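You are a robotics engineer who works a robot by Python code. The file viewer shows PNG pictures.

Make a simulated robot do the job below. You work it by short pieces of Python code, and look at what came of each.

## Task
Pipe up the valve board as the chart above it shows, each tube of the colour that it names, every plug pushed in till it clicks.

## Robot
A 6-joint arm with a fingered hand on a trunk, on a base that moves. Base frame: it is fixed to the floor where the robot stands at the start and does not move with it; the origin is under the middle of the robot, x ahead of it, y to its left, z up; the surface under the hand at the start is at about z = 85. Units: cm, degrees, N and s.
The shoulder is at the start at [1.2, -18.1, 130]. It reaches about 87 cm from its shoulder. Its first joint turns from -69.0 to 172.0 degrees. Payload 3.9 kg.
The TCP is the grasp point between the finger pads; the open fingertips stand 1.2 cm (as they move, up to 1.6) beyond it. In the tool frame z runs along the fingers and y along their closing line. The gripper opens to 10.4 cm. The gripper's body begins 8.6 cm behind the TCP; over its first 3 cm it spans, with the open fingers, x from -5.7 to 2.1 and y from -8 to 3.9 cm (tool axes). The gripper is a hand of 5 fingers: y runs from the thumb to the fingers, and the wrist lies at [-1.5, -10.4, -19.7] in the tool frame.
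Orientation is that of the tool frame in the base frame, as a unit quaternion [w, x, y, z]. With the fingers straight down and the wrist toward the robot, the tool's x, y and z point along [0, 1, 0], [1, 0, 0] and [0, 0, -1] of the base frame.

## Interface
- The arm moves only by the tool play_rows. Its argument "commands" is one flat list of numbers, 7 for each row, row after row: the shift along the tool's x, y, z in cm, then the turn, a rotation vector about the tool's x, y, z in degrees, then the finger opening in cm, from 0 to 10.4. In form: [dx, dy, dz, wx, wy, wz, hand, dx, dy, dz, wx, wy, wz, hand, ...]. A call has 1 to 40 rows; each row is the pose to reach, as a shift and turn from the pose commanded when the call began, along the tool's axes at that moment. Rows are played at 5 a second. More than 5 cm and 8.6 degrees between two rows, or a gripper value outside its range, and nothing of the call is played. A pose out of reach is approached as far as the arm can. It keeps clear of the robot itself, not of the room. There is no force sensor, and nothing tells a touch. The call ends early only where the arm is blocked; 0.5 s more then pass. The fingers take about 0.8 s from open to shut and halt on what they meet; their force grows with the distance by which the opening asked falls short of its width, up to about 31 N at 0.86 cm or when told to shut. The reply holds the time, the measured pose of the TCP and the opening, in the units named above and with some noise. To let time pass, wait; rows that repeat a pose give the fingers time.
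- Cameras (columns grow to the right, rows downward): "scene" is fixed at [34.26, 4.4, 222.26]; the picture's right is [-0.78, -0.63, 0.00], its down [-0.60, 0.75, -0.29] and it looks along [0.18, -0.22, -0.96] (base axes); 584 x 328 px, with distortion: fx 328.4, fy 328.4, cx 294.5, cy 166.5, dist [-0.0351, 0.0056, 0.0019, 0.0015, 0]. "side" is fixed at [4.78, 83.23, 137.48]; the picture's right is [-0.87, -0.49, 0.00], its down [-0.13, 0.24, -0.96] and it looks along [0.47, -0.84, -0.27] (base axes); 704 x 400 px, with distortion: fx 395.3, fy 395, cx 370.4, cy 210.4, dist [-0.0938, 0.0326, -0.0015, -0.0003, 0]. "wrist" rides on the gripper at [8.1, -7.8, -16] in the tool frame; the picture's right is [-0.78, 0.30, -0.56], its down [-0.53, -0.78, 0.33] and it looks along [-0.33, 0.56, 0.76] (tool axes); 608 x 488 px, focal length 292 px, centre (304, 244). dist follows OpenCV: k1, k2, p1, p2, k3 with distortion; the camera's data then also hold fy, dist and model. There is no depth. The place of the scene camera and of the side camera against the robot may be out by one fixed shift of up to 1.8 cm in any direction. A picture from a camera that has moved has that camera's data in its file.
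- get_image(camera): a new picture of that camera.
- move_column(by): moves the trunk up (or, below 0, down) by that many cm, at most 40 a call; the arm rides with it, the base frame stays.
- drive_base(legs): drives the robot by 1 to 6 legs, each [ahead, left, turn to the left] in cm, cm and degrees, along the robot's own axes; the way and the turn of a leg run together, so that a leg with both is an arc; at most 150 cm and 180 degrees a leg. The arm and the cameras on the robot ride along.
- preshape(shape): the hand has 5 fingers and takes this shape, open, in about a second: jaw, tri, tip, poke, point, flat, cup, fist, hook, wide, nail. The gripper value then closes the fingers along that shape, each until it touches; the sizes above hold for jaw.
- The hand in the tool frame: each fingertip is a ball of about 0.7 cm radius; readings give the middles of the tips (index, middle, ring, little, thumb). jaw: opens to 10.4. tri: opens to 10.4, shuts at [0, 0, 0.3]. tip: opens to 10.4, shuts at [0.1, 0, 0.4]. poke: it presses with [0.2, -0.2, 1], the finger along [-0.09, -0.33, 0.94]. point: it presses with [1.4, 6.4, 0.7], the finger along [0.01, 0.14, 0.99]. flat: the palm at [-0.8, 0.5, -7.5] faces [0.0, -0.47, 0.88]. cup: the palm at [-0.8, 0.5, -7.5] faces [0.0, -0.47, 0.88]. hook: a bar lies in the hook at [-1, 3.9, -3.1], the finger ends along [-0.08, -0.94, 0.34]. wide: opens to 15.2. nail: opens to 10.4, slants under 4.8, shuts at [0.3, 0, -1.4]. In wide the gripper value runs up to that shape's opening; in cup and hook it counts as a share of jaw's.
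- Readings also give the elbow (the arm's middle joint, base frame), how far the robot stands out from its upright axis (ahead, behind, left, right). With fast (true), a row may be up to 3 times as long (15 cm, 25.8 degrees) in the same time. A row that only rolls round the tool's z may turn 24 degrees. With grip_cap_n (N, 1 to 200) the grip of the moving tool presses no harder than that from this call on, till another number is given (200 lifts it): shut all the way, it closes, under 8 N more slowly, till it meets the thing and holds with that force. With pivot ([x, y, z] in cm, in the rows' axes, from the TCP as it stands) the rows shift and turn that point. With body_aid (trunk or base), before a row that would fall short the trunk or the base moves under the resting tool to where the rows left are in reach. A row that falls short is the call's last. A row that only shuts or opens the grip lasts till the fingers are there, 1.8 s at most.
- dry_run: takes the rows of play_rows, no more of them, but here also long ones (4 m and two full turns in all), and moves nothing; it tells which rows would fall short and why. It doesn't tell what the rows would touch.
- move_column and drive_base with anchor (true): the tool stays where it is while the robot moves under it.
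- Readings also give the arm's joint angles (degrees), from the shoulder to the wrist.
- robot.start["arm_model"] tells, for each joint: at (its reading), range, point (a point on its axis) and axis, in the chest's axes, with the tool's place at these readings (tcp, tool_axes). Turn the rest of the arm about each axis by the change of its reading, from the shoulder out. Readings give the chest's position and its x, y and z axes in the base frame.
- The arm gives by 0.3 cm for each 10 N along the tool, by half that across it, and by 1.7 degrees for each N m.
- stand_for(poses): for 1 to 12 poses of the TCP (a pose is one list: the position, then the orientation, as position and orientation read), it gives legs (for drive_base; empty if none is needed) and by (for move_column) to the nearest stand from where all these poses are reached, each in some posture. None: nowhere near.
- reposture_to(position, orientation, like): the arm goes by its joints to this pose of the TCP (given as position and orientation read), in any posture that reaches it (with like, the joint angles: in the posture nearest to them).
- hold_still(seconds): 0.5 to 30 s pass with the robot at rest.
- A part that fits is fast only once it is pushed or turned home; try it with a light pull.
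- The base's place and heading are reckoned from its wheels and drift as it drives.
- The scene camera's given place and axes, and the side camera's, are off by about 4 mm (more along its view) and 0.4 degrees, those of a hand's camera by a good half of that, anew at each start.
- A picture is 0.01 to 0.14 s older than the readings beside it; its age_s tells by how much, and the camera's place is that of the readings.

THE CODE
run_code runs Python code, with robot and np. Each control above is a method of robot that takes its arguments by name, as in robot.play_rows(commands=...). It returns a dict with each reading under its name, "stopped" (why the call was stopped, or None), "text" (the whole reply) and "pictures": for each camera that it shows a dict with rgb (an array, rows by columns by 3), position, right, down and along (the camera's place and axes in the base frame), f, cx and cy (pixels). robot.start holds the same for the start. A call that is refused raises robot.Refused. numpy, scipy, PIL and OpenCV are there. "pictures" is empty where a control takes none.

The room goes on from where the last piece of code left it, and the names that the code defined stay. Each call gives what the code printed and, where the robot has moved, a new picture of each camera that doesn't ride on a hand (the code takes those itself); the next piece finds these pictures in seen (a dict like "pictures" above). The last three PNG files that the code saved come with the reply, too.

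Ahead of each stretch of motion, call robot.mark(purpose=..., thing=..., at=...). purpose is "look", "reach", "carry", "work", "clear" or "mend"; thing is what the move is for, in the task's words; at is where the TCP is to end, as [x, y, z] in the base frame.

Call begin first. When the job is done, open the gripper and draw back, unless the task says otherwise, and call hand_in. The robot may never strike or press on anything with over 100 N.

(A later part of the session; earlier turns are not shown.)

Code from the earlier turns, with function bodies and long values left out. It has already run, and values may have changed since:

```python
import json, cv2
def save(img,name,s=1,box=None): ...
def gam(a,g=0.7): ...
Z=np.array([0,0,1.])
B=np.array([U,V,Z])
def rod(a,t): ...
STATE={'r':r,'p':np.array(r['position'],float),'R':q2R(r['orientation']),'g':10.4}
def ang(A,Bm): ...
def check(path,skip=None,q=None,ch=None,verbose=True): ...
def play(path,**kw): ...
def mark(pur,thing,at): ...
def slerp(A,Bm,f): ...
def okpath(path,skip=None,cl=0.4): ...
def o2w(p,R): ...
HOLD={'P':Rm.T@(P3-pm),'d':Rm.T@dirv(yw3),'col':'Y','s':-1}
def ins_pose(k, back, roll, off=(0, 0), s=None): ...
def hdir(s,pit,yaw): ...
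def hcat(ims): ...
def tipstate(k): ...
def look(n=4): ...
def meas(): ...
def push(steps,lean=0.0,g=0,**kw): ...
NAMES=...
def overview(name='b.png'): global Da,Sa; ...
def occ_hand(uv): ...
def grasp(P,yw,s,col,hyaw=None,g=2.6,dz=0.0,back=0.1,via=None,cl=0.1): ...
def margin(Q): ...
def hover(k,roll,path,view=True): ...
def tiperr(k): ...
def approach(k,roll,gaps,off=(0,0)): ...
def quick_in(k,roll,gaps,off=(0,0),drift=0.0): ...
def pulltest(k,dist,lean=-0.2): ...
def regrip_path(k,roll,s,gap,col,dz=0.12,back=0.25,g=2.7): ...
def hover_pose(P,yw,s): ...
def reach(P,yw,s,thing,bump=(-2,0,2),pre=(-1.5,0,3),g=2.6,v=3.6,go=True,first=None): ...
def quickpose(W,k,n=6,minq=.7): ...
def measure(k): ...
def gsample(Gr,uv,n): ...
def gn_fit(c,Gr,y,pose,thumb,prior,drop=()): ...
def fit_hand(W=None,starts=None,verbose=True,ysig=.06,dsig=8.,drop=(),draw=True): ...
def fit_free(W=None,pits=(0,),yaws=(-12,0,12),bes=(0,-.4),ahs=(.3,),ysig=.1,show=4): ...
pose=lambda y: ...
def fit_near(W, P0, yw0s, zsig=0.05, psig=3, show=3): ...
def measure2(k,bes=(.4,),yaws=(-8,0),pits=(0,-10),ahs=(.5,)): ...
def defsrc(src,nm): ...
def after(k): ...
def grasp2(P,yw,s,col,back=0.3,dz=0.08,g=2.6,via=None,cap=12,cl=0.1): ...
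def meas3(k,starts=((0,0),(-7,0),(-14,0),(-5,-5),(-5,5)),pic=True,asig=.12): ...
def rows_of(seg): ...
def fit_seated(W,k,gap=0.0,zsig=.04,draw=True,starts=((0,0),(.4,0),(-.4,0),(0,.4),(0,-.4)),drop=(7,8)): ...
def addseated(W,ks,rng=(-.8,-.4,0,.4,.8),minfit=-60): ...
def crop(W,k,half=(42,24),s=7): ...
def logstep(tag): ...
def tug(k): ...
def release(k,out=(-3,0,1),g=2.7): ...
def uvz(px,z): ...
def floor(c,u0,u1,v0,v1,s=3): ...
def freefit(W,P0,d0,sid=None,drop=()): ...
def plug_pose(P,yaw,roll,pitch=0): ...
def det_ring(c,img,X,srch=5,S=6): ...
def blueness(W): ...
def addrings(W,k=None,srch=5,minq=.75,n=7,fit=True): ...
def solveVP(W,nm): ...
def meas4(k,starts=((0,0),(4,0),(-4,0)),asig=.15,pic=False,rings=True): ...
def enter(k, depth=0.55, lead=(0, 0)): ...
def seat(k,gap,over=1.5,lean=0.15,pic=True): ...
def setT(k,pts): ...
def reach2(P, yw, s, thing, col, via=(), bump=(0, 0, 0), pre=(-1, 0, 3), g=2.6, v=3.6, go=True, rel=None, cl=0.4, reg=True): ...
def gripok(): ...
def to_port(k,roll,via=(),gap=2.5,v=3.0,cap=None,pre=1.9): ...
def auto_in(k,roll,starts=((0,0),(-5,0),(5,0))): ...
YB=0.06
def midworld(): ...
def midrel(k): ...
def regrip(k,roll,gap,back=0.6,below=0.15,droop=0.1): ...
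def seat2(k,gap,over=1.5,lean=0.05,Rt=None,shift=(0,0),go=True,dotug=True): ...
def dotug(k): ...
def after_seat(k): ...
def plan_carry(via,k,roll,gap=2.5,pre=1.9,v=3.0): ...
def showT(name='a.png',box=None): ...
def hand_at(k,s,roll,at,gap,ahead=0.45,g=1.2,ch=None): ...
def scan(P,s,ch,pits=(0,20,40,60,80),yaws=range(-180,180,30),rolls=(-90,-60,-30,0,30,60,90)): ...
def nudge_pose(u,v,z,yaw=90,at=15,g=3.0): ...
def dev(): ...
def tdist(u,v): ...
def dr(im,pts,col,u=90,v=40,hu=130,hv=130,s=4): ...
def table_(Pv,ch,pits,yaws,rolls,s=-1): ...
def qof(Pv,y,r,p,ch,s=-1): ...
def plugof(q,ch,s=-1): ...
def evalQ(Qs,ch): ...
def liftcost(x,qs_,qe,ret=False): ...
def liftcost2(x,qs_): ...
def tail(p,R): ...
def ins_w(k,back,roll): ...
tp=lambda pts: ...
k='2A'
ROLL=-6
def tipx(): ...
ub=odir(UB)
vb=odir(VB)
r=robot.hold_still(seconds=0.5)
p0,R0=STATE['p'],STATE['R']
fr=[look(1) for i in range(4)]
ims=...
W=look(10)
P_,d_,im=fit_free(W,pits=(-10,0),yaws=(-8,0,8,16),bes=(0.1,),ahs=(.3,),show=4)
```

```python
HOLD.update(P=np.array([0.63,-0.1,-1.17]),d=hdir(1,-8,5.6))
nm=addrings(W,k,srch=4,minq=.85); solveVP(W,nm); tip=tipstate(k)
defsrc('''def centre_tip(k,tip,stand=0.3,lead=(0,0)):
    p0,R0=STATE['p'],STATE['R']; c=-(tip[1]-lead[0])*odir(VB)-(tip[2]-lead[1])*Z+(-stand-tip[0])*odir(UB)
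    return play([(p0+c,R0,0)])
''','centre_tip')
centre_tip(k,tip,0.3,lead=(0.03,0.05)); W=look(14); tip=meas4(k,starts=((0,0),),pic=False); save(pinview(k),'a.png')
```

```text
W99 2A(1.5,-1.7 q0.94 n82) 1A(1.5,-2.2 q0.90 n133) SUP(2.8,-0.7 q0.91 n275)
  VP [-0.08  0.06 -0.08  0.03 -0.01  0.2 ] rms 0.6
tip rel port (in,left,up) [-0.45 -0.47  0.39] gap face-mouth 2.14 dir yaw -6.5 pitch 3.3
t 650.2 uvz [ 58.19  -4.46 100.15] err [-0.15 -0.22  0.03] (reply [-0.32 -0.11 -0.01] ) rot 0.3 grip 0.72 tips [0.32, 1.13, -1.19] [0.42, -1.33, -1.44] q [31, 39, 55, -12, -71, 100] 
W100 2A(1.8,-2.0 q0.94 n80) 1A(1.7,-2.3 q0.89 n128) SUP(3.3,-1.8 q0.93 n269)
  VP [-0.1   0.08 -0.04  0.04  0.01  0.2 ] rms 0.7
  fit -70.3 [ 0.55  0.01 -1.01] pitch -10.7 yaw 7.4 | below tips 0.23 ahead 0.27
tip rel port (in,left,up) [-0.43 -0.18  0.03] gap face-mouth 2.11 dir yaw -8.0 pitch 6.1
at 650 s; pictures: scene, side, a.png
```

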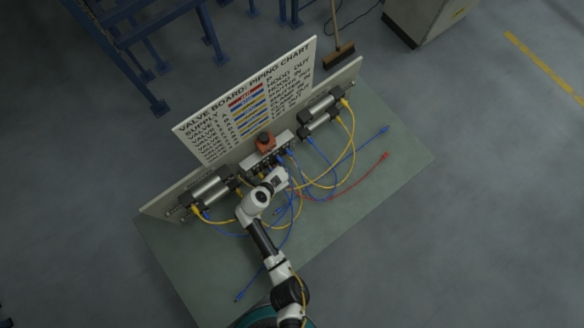

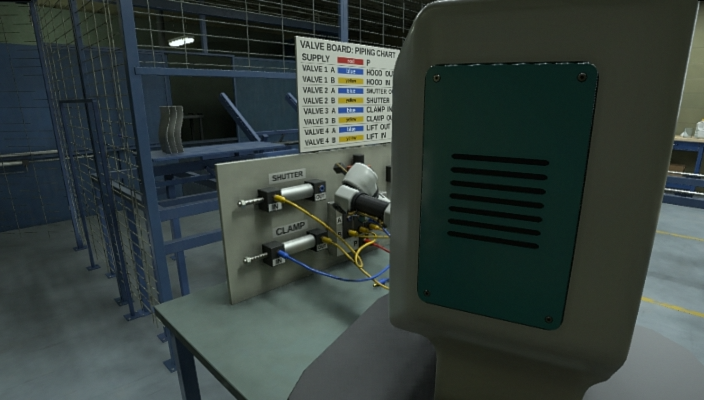

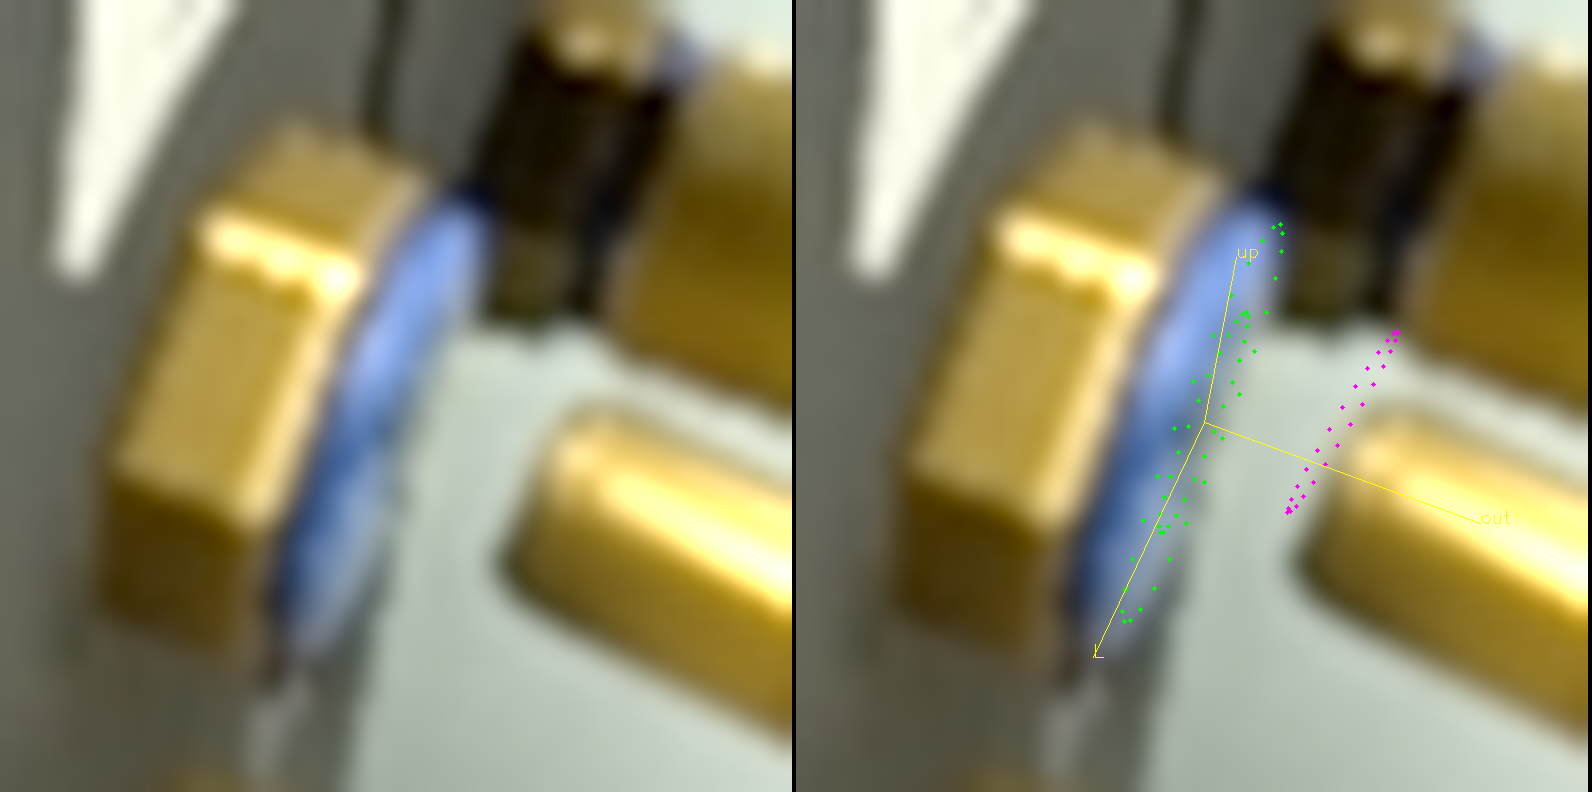

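```python
P_,d_,im=fit_free(W,pits=(-10,-4),yaws=(0,4,8),bes=(0.1,),ahs=(.3,),show=5); HOLD.update(P=P_,d=d_); tip=tipstate(k); save(im,'a.png')
```

```text
-90.5 [ 0.58 -0.06 -1.05] [-9.24  4.46] below 0.19 ahead 0.29
 -90.2 [ 0.54 -0.01 -0.94] [-8.8  4.3] below 0.30 ahead 0.29
 -89.9 [ 0.56 -0.04 -1.  ] [-9.09  4.35] below 0.24 ahead 0.29
 -89.6 [ 0.56 -0.04 -1.01] [-7.77  4.97] below 0.22 ahead 0.28
 -88.8 [ 0.56 -0.05 -1.03] [-8.13  4.92] below 0.20 ahead 0.28
tip rel port (in,left,up) [-0.4   0.05 -0.03] gap face-mouth 2.08 dir yaw -5.3 pitch 4.4
at 650 s; pictures: a.png
```

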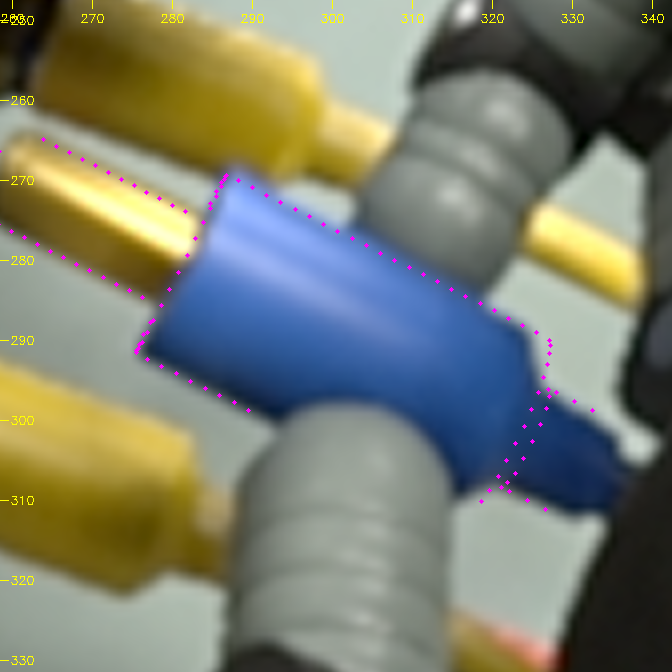

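```python
mark('work','push the plug into '+NAMES[k],ins_pose(k,0,ROLL)[0])
p0,R0=STATE['p'],STATE['R']; c=0.05*vb+0.1*Z
play([(p0+c+s_*ub,R0,0) for s_ in (0.3,0.58,0.86)]); dev(); W=look(12); save(hcat([pinview(k,s=12),crop(W,k,(44,29),9)]),'a.png')
```

```text
t 651.4 uvz [ 58.78  -4.46 100.29] err [-0.43 -0.22  0.07] (reply [-0.36 -0.34  0.06] ) rot 0.4 grip 0.79 tips [0.28, 1.13, -1.35] [0.17, -1.41, -1.52] q [34, 38, 51, -14, -69, 100] 
dev [-0.43 -0.23  0.07  0.   -0.19 -0.39] [[0.28, 1.13, -1.35], [0.17, -1.41, -1.52]] 0.0001 [-3.38  0.36  0.14]
at 651 s; pictures: scene, side, a.png
```

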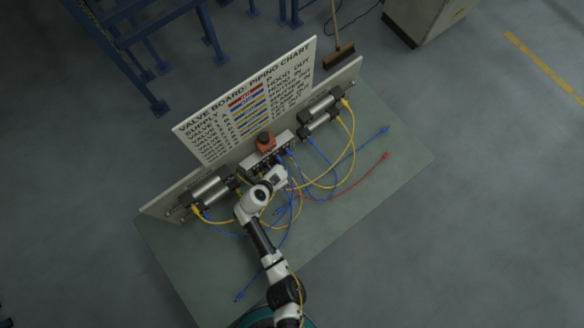

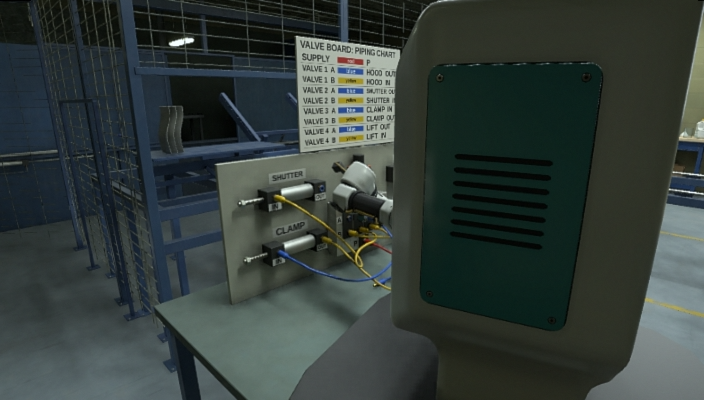

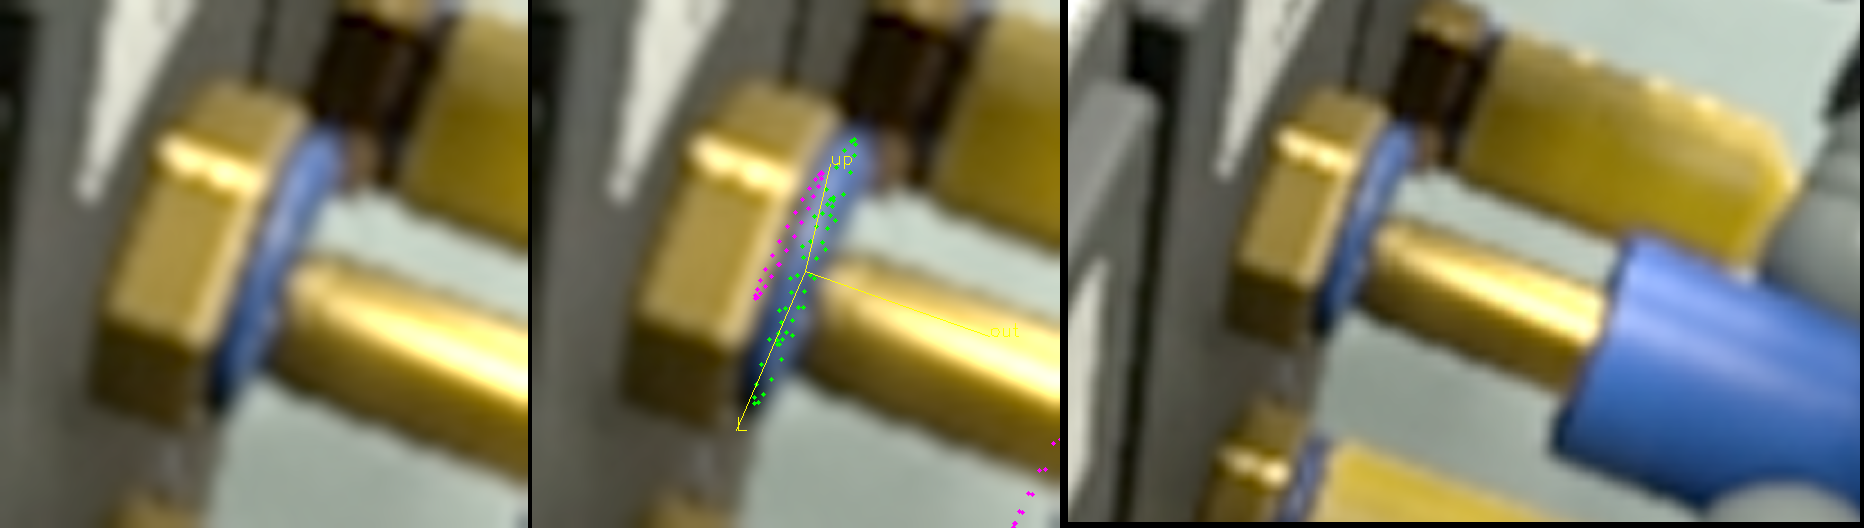

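```python
mark('mend','plug at '+NAMES[k],ins_pose(k,1.2,ROLL)[0])
p0,R0=STATE['p'],STATE['R']
play([(p0+a*vb+b*Z+c*ub,R0,0) for a,b,c in ((-0.15,-0.08,-0.08),(-0.28,-0.2,-0.08),(-0.36,-0.32,-0.02))]); dev(); W=look(12); save(hcat([pinview(k,s=12),crop(W,k,(44,29),9)]),'a.png')
```

```text
t 652.5 uvz [ 59.27  -4.54 100.06] err [0.1  0.05 0.15] (reply [-0.06  0.22  0.23] ) rot 0.3 grip 0.61 tips [0.28, 0.95, -1.33] [0.08, -1.27, -1.48] q [34, 38, 50, -14, -68, 100] 
dev [ 0.1   0.05  0.15 -0.14 -0.26  0.17] [[0.28, 0.95, -1.33], [0.08, -1.27, -1.48]] 0.0014 [-2.92  0.32 -0.14]
at 652 s; pictures: scene, side, a.png
```

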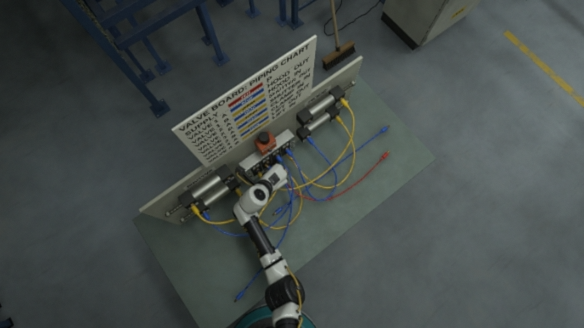

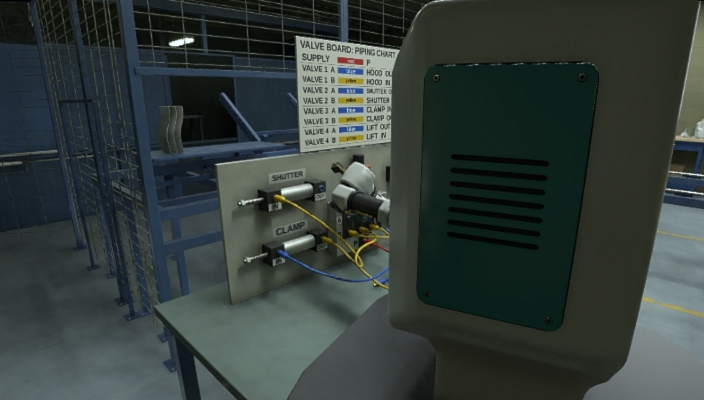

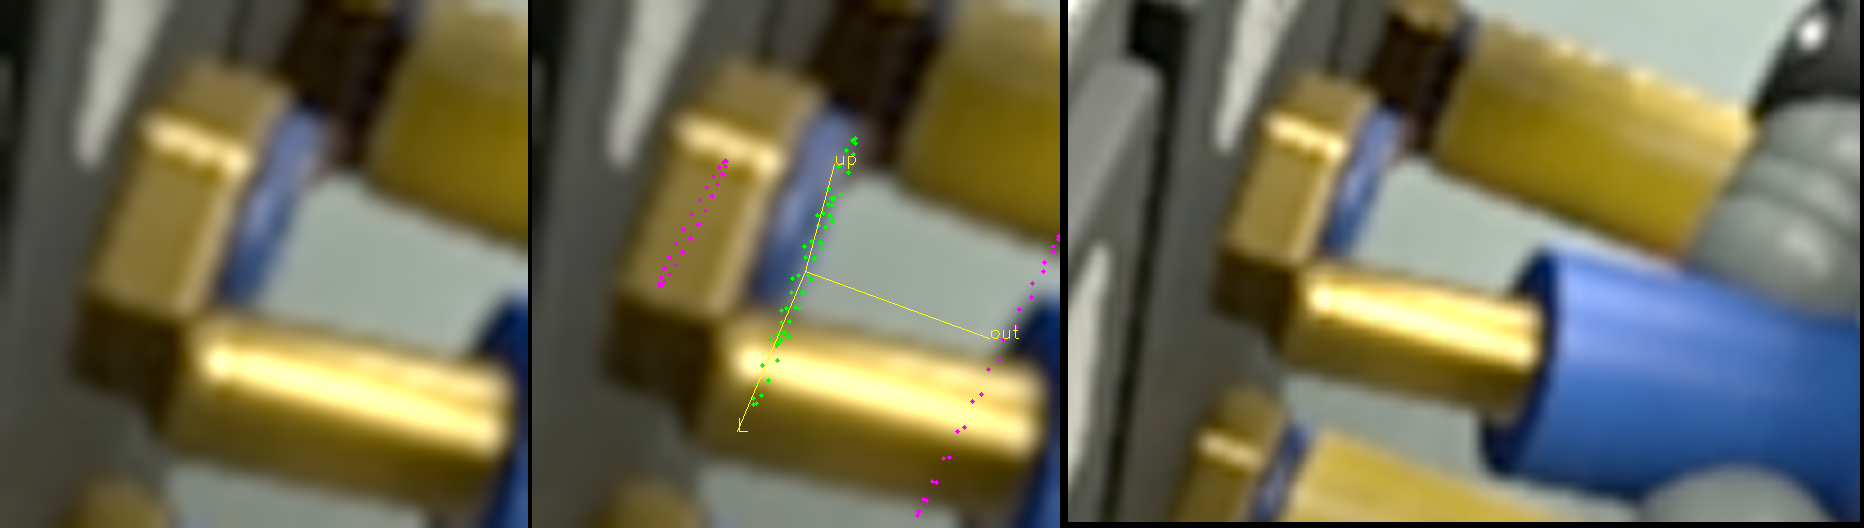

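```python
P_,d_,im=fit_free(W,pits=(-30,-22,-14),yaws=(-16,-8),bes=(0.1,),ahs=(.3,),show=6); HOLD.update(P=P_,d=d_); tip=tipstate(k); save(hcat([gam(W['rgb']).astype(np.uint8),im]),'a.png')
```

```text
-93.0 [ 0.39 -0.03 -1.12] [-17.85 -15.14] below 0.23 ahead 0.21
 -92.8 [ 0.4  -0.03 -1.13] [-17.84 -15.08] below 0.22 ahead 0.22
 -92.7 [ 0.38 -0.02 -1.12] [-17.39 -15.  ] below 0.23 ahead 0.21
 -92.7 [ 0.39 -0.03 -1.13] [-17.59 -14.98] below 0.22 ahead 0.21
 -92.6 [ 0.4  -0.03 -1.13] [-18.04 -15.24] below 0.23 ahead 0.22
 -68.5 [ 0.48 -0.   -1.19] [-23.48  -9.09] below 0.19 ahead 0.29
tip rel port (in,left,up) [0.28 0.97 0.26] gap face-mouth 1.33 dir yaw 15.1 pitch 10.5
at 652 s; pictures: a.png
```

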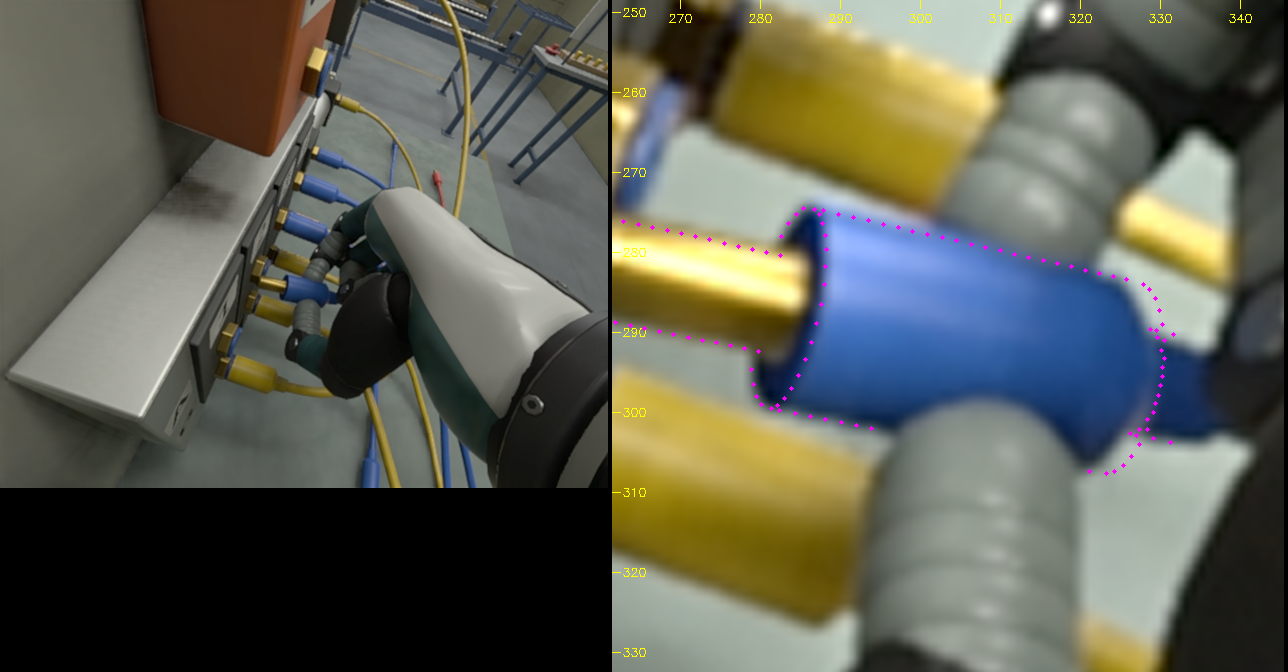

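```python
HOLD.update(P=np.array([0.45,-0.08,-1.15]),d=hdir(1,-17.5,-3))
p0,R0=STATE['p'],STATE['R']; pv,Rv=ins_pose(k,2.45,ROLL); print(ang(R0,Rv))
path=[(p0-0.5*ub,R0,0),(p0-0.95*ub,R0,0),((p0-0.95*ub+pv)/2,slerp(R0,Rv,.5),0),(pv,Rv,0)]
if okpath(path,k):
    play(path,grip_cap_n=20); W=look(12); nm=addrings(W,k,srch=4,minq=.88); solveVP(W,nm)
    P_,d_,im=fit_free(W,pits=(-22,-14),yaws=(-10,-3,4),bes=(0.1,),ahs=(.25,),show=4); HOLD.update(P=P_,d=d_); tip=tipstate(k); save(hcat([gam(W['rgb']).astype(np.uint8),im]),'a.png'); save(pinview(k),'b.png')
```

```text
12.095547473964833
rows 4 ikerr 0.01 margin 8 maxdq 11 clear (0.9, 'cam', 'sh', 3) q [47, 35, 33, -20, -72, 92]
t 654.5 uvz [ 57.66  -4.76 100.25] err [-0.09 -0.09 -0.09] (reply [-0.16 -0.14 -0.08] ) rot 0.2 grip 0.59 tips [0.43, 0.95, -1.25] [0.47, -1.38, -1.43] q [45, 36, 38, -19, -75, 92] 
W101 
 -102.4 [ 0.72 -0.02 -1.22] [-24.37  -3.81] below 0.10 ahead 0.26
 -102.2 [ 0.73 -0.04 -1.25] [-24.58  -3.8 ] below 0.08 ahead 0.27
 -98.0 [ 0.66  0.04 -1.1 ] [-18.96  -1.16] below 0.20 ahead 0.24
 -87.4 [ 0.54  0.15 -0.85] [-13.13  -0.11] below 0.45 ahead 0.21
tip rel port (in,left,up) [-0.61 -0.07  0.38] gap face-mouth 2.30 dir yaw 1.6 pitch 6.5
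at 654 s; pictures: scene, side, a.png, b.png
```

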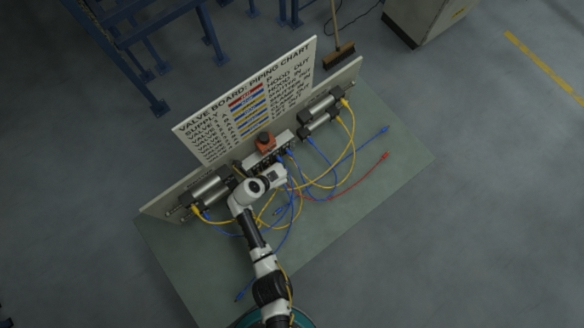

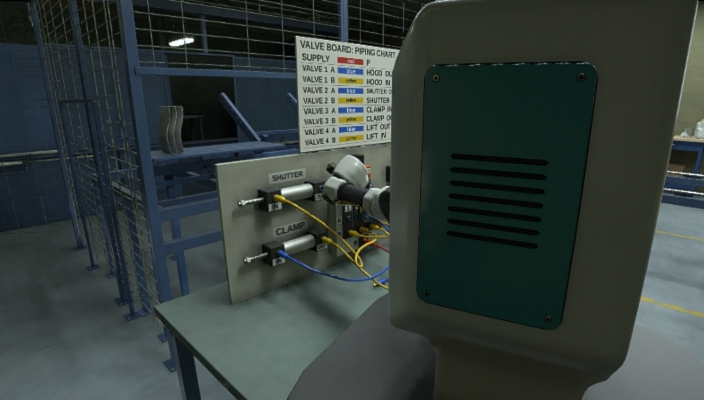

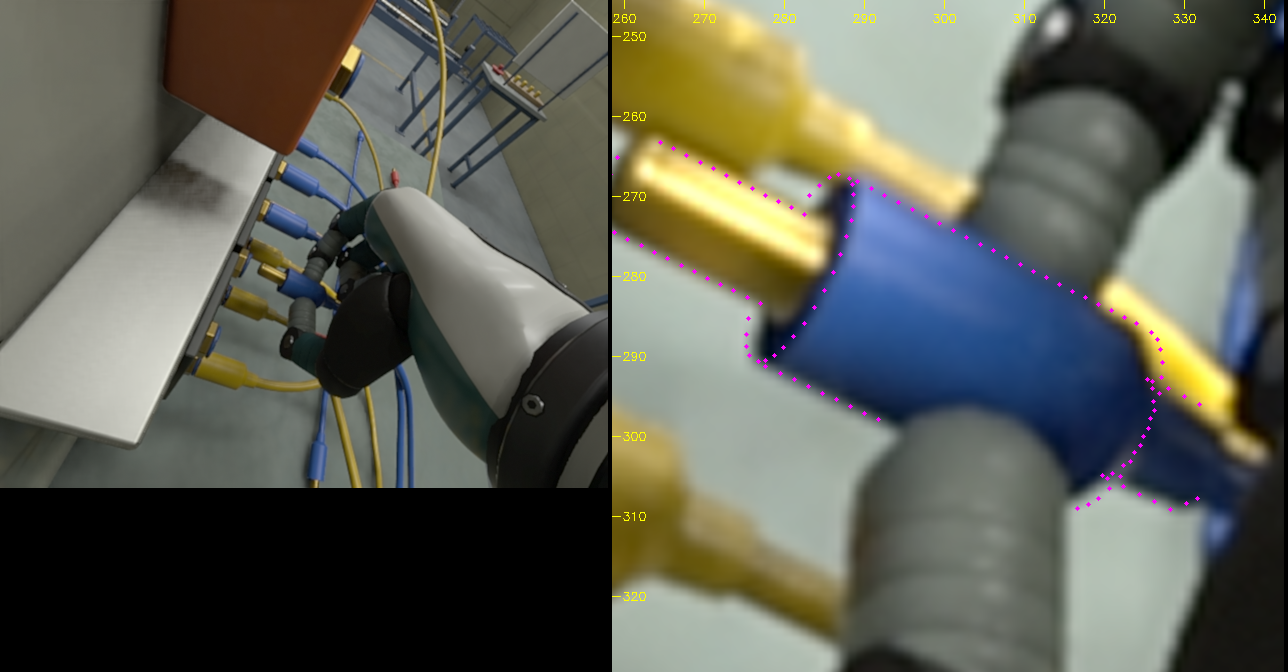

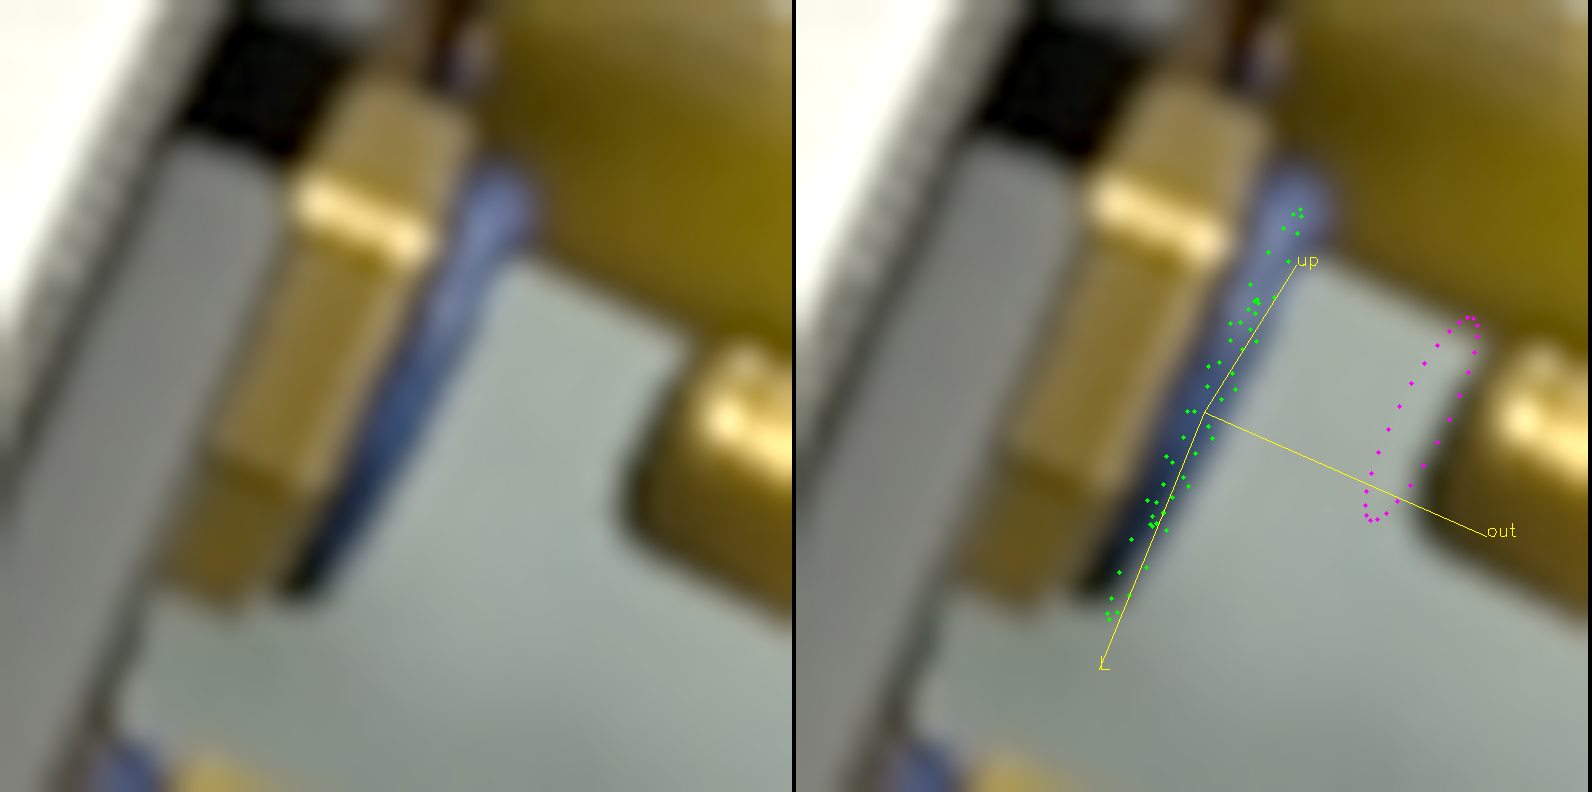

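```python
print(YB); pm,Rm=o2w(*meas()); print('cam',B@(pm+Rm@np.array([8.1,-7.8,-16])))
tip=np.array([-0.75,-0.05,0.37]); centre_tip(k,tip,0.3,lead=(0.03,0)); W=look(14)
nm=addrings(W,k,srch=4,minq=.88); solveVP(W,nm)
P_,d_,im=fit_free(W,pits=(-26,-22,-18),yaws=(-5,0),bes=(0.1,),ahs=(.25,),show=4); HOLD.update(P=P_,d=d_); tip=tipstate(k); save(im,'a.png'); save(pinview(k),'b.png')
save(sidezoom(k,half=(16,14),s=26,cam='scene'),'c.png')
```

```text
0.06
cam [ 68.7    6.84 116.49]
t 655.7 uvz [58.04 -4.74 99.94] err [-0.17 -0.13 -0.03] (reply [-0.16  0.06  0.14] ) rot 0.2 grip 0.59 tips [0.43, 0.95, -1.25] [0.47, -1.38, -1.43] q [47, 35, 35, -20, -73, 92] 
W102 
 -97.3 [ 0.7  -0.03 -1.23] [-23.33  -3.43] below 0.09 ahead 0.25
 -96.8 [ 0.72 -0.04 -1.25] [-24.09  -3.75] below 0.07 ahead 0.26
 -96.7 [ 0.71 -0.02 -1.22] [-23.99  -3.77] below 0.10 ahead 0.25
 -93.6 [ 0.66  0.05 -1.09] [-19.36  -1.62] below 0.22 ahead 0.24
tip rel port (in,left,up) [-0.24 -0.05  0.03] gap face-mouth 1.94 dir yaw 1.1 pitch 5.6
at 656 s; pictures: scene, side, a.png, b.png, c.png
```

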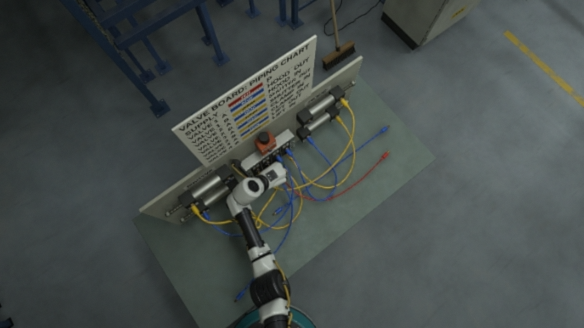

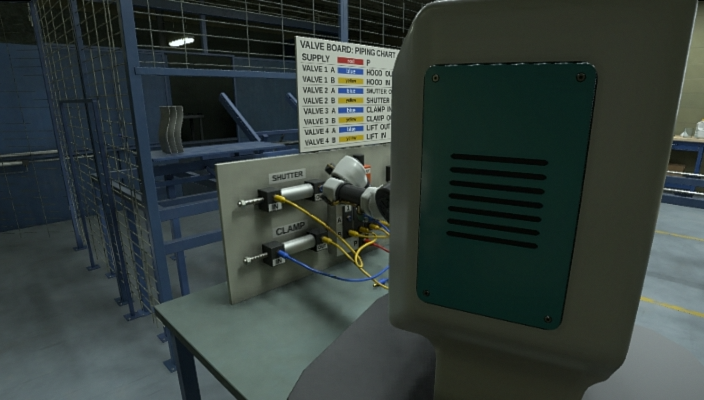

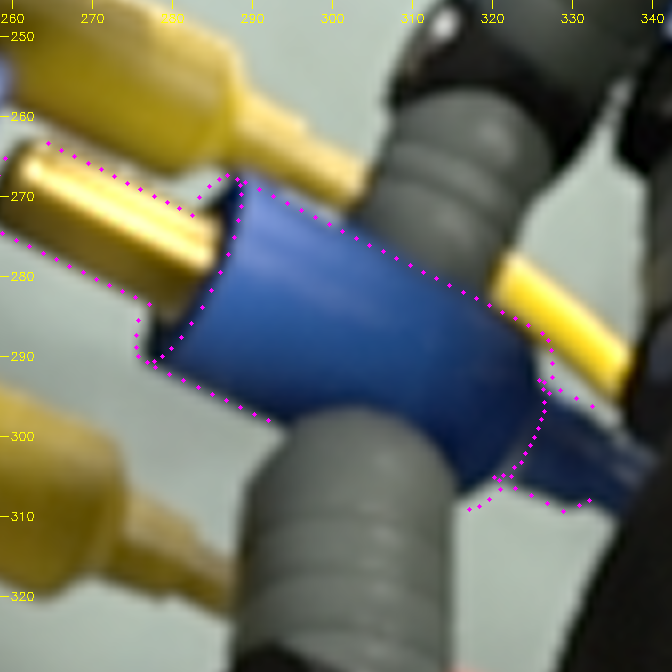

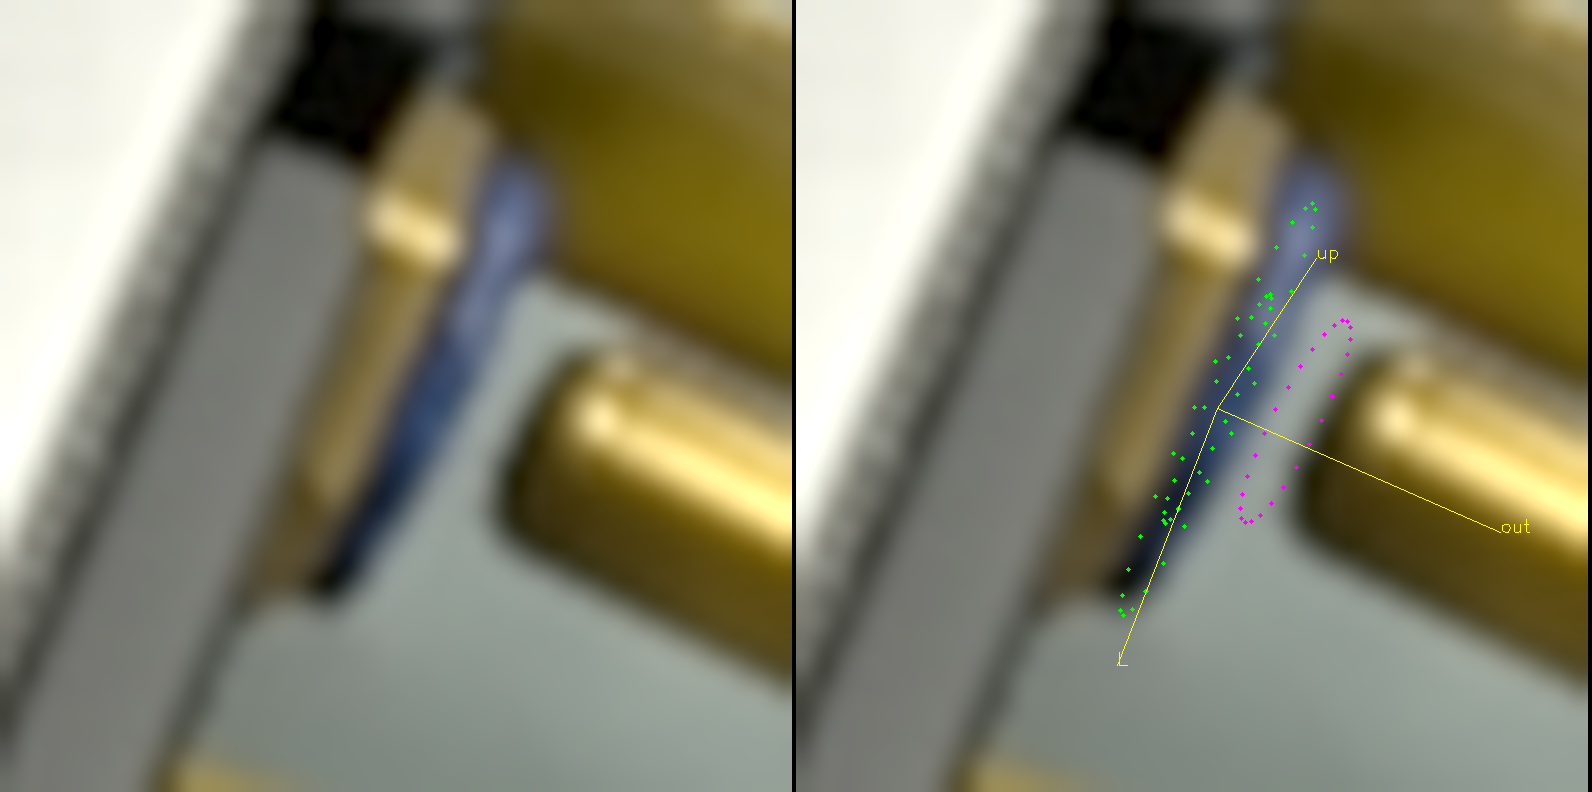

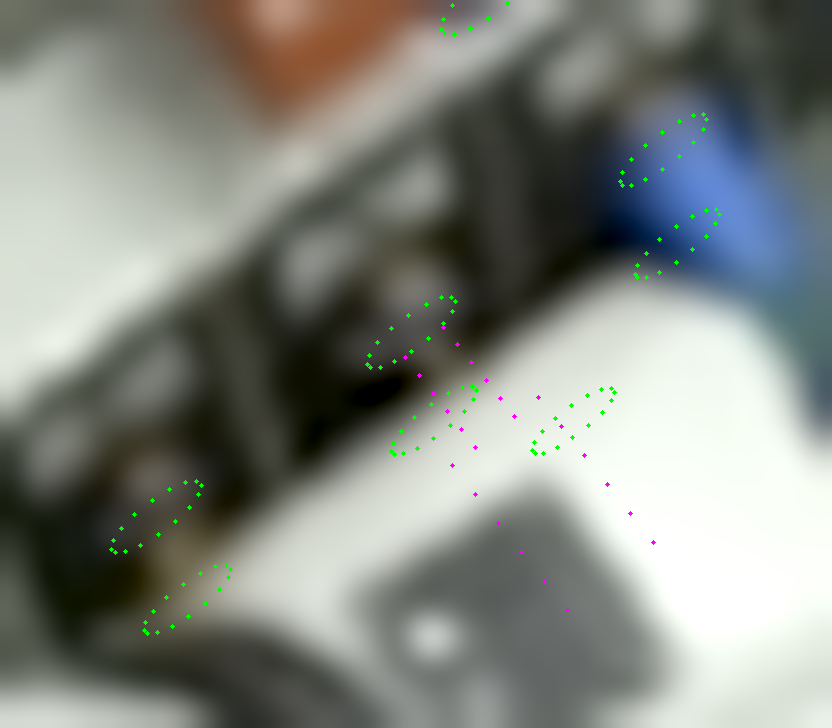

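```python
mark('work','push the plug into '+NAMES[k],ins_pose(k,0,ROLL)[0])
push([0.32,0.64]); dev(); W=look(12); save(hcat([pinview(k,s=12),crop(W,k,(44,29),9)]),'a.png')
```

```text
t 656.5 uvz [58.73 -4.79 99.89] err [-0.12 -0.14 -0.08] (reply [-0.07 -0.03  0.04] ) rot 0.3 grip 0.59 tips [0.43, 0.95, -1.25] [0.21, -1.4, -1.43] q [51, 34, 29, -23, -70, 92] 
dev [-0.11 -0.14 -0.08  0.03  0.22 -0.15] [[0.43, 0.95, -1.25], [0.21, -1.4, -1.43]] 0.0017 [-2.99  0.1  -0.31]
at 656 s; pictures: scene, side, a.png
```

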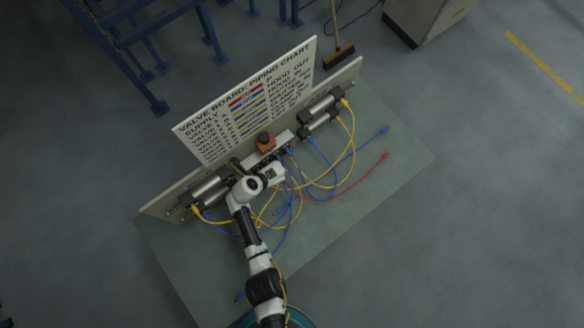

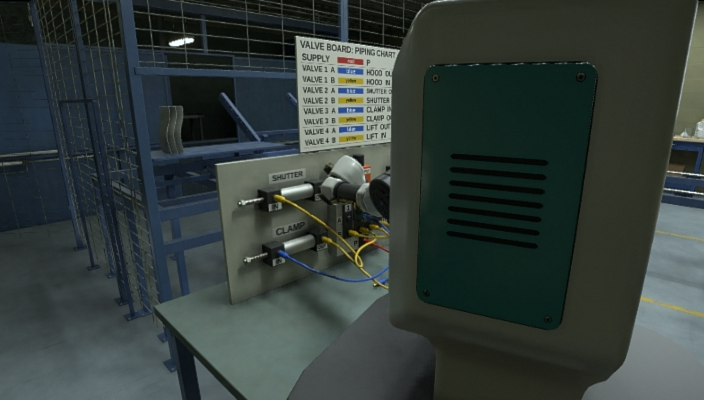

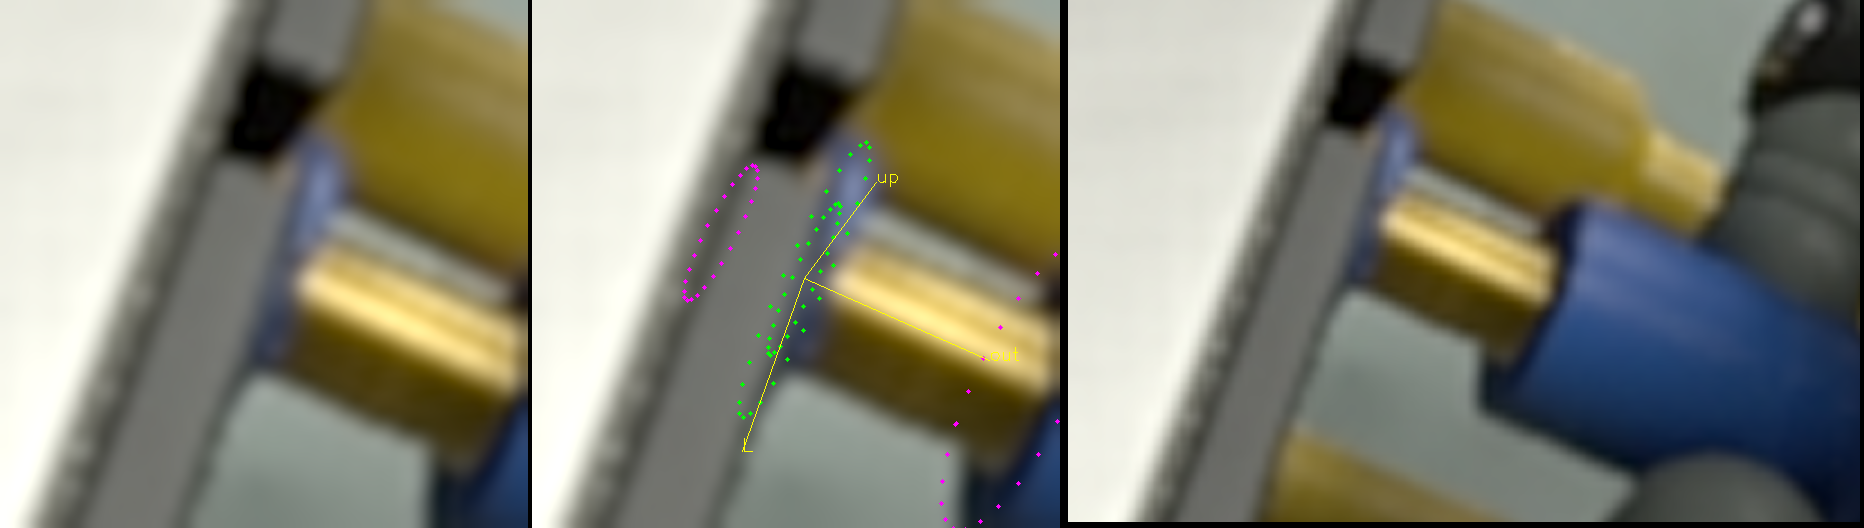

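```python
p0,R0=STATE['p'],STATE['R']; ft=np.array(STATE['r']['fingertips']); mid=(ft[0]+ft[4])/2; G=p0+R0@mid; rows=[]
for s_,up,pv_ in ((0.3,0.12,0),(0.58,0.24,1.5),(0.62,0.28,5),(0.62,0.28,8.5),(0.62,0.28,12),(0.62,0.28,15.5),(0.62,0.28,17)):
    R=R0@rod(np.array([0,1.,0]),np.radians(pv_)); rows.append((G+s_*ub+up*Z-R@mid,R,0))
e,mm,w,q=check(rows,k); print([round(float((B@o2wP(p+R@np.array([8.1,-7.8,-16])))[0]),1) for p,R,g in rows])
if w[0]>-0.3:
    play(rows); dev(); W=look(12)
    P_,d_,im=fit_free(W,pits=(-16,-10,-5),yaws=(-6,0),bes=(0.1,),ahs=(.25,),show=3); HOLD.update(P=P_,d=d_); tipstate(k); save(hcat([crop(W,k,(50,36),9),im]),'a.png')
```

```text
rows 7 ikerr 0.00 margin 0 maxdq 9 clear (-0.3, 'cam', 'board', 0) q [34, 38, 49, -15, -64, 105]
[70.1, 70.0, 69.1, 68.1, 67.1, 66.0, 65.6]
at 656 s; pictures: none, as the robot has not moved
```

```python
rows=[]
for s_,up,pv_ in ((0.3,0.14,1.6),(0.58,0.26,3.5),(0.64,0.28,7),(0.64,0.28,10.5),(0.64,0.28,14),(0.64,0.28,17)):
    R=R0@rod(np.array([0,1.,0]),np.radians(pv_)); rows.append((G+s_*ub+up*Z-R@mid,R,0))
e,mm,w,q=check(rows,k)
if w[0]>-0.1:
    play(rows); dev(); W=look(12)
    P_,d_,im=fit_free(W,pits=(-16,-10,-5),yaws=(-6,0),bes=(0.1,),ahs=(.25,),show=3); HOLD.update(P=P_,d=d_); tipstate(k); save(hcat([crop(W,k,(50,36),9),im]),'a.png')
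```

```text
rows 6 ikerr 0.00 margin 4 maxdq 7 clear (0.2, 'cam', 'board', 0) q [34, 38, 49, -15, -64, 105]
t 658.0 uvz [ 59.62  -4.84 100.09] err [-0.27 -0.1  -0.2 ] (reply [-0.31 -0.05 -0.38] ) rot 0.4 grip 0.48 tips [0.44, 0.9, -1.16] [0.16, -1.21, -1.47] q [32, 38, 51, -15, -66, 106] 
dev [-0.26 -0.11 -0.2  -0.04  0.15 -0.33] [[0.44, 0.9, -1.16], [0.16, -1.21, -1.47]] 0.0012 [-2.51  0.06 -0.17]
 -85.1 [ 0.58 -0.   -1.24] [-3.66 -6.68] below -0.05 ahead 0.26
 -84.3 [ 0.63 -0.04 -1.33] [-4.2  -6.51] below -0.15 ahead 0.28
 -84.2 [ 0.61 -0.02 -1.29] [-5.28 -7.44] below -0.09 ahead 0.28
tip rel port (in,left,up) [0.82 0.1  0.05] gap face-mouth 0.87 dir yaw 3.7 pitch 2.5
at 658 s; pictures: scene, side, a.png
```

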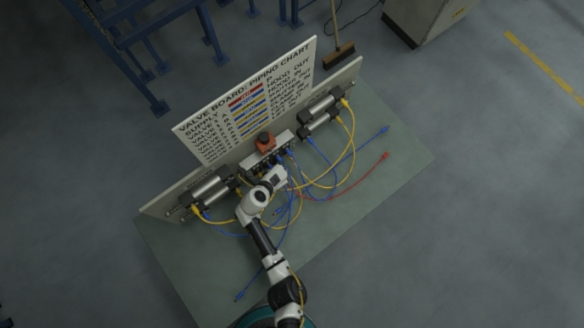

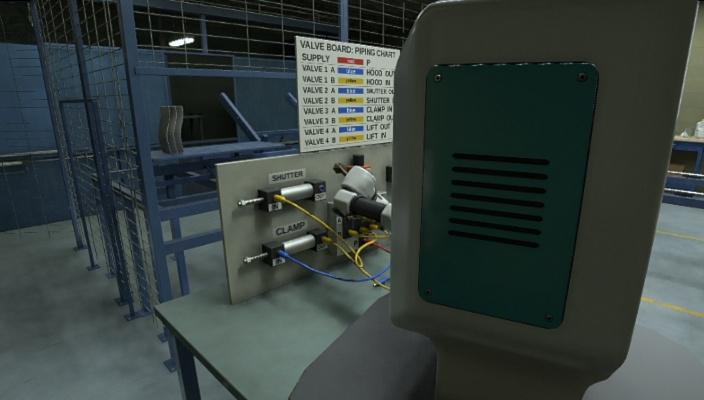

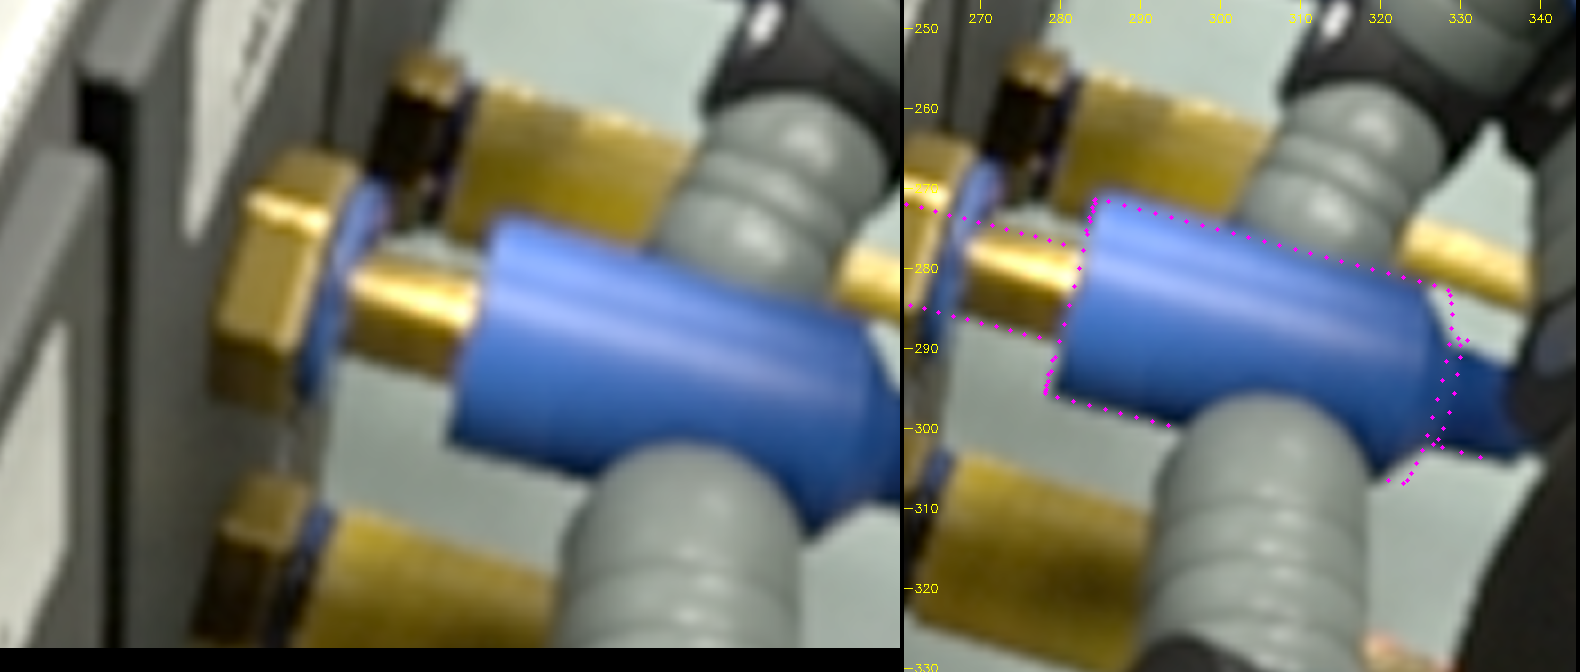

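```python
print(seat3(k,0.8,centre=(0.22,0.15))); dev()
```

```text
rows 9 ikerr 0.01 margin 14 maxdq 4 clear (0.5, 'mpip', '3A', 0) q [38, 36, 44, -18, -62, 105]
t 660.1 uvz [ 60.24  -4.89 100.17] err [-0.98 -0.29 -0.27] (reply [-0.95 -0.06 -0.3 ] ) rot 0.7 grip 0.48 tips [0.36, 0.98, -1.15] [0.0, -1.18, -1.64] q [36, 36, 46, -18, -64, 105] 
('press', 61.38, -0.95, -0.001) tips rel port [-2.03  0.01 -0.07]
True
dev [-0.97 -0.3  -0.27 -0.04  0.24 -0.66] [[0.36, 0.98, -1.15], [0.0, -1.18, -1.64]] -0.001 [-2.03  0.01 -0.07]
at 660 s; pictures: scene, side, a.png
```

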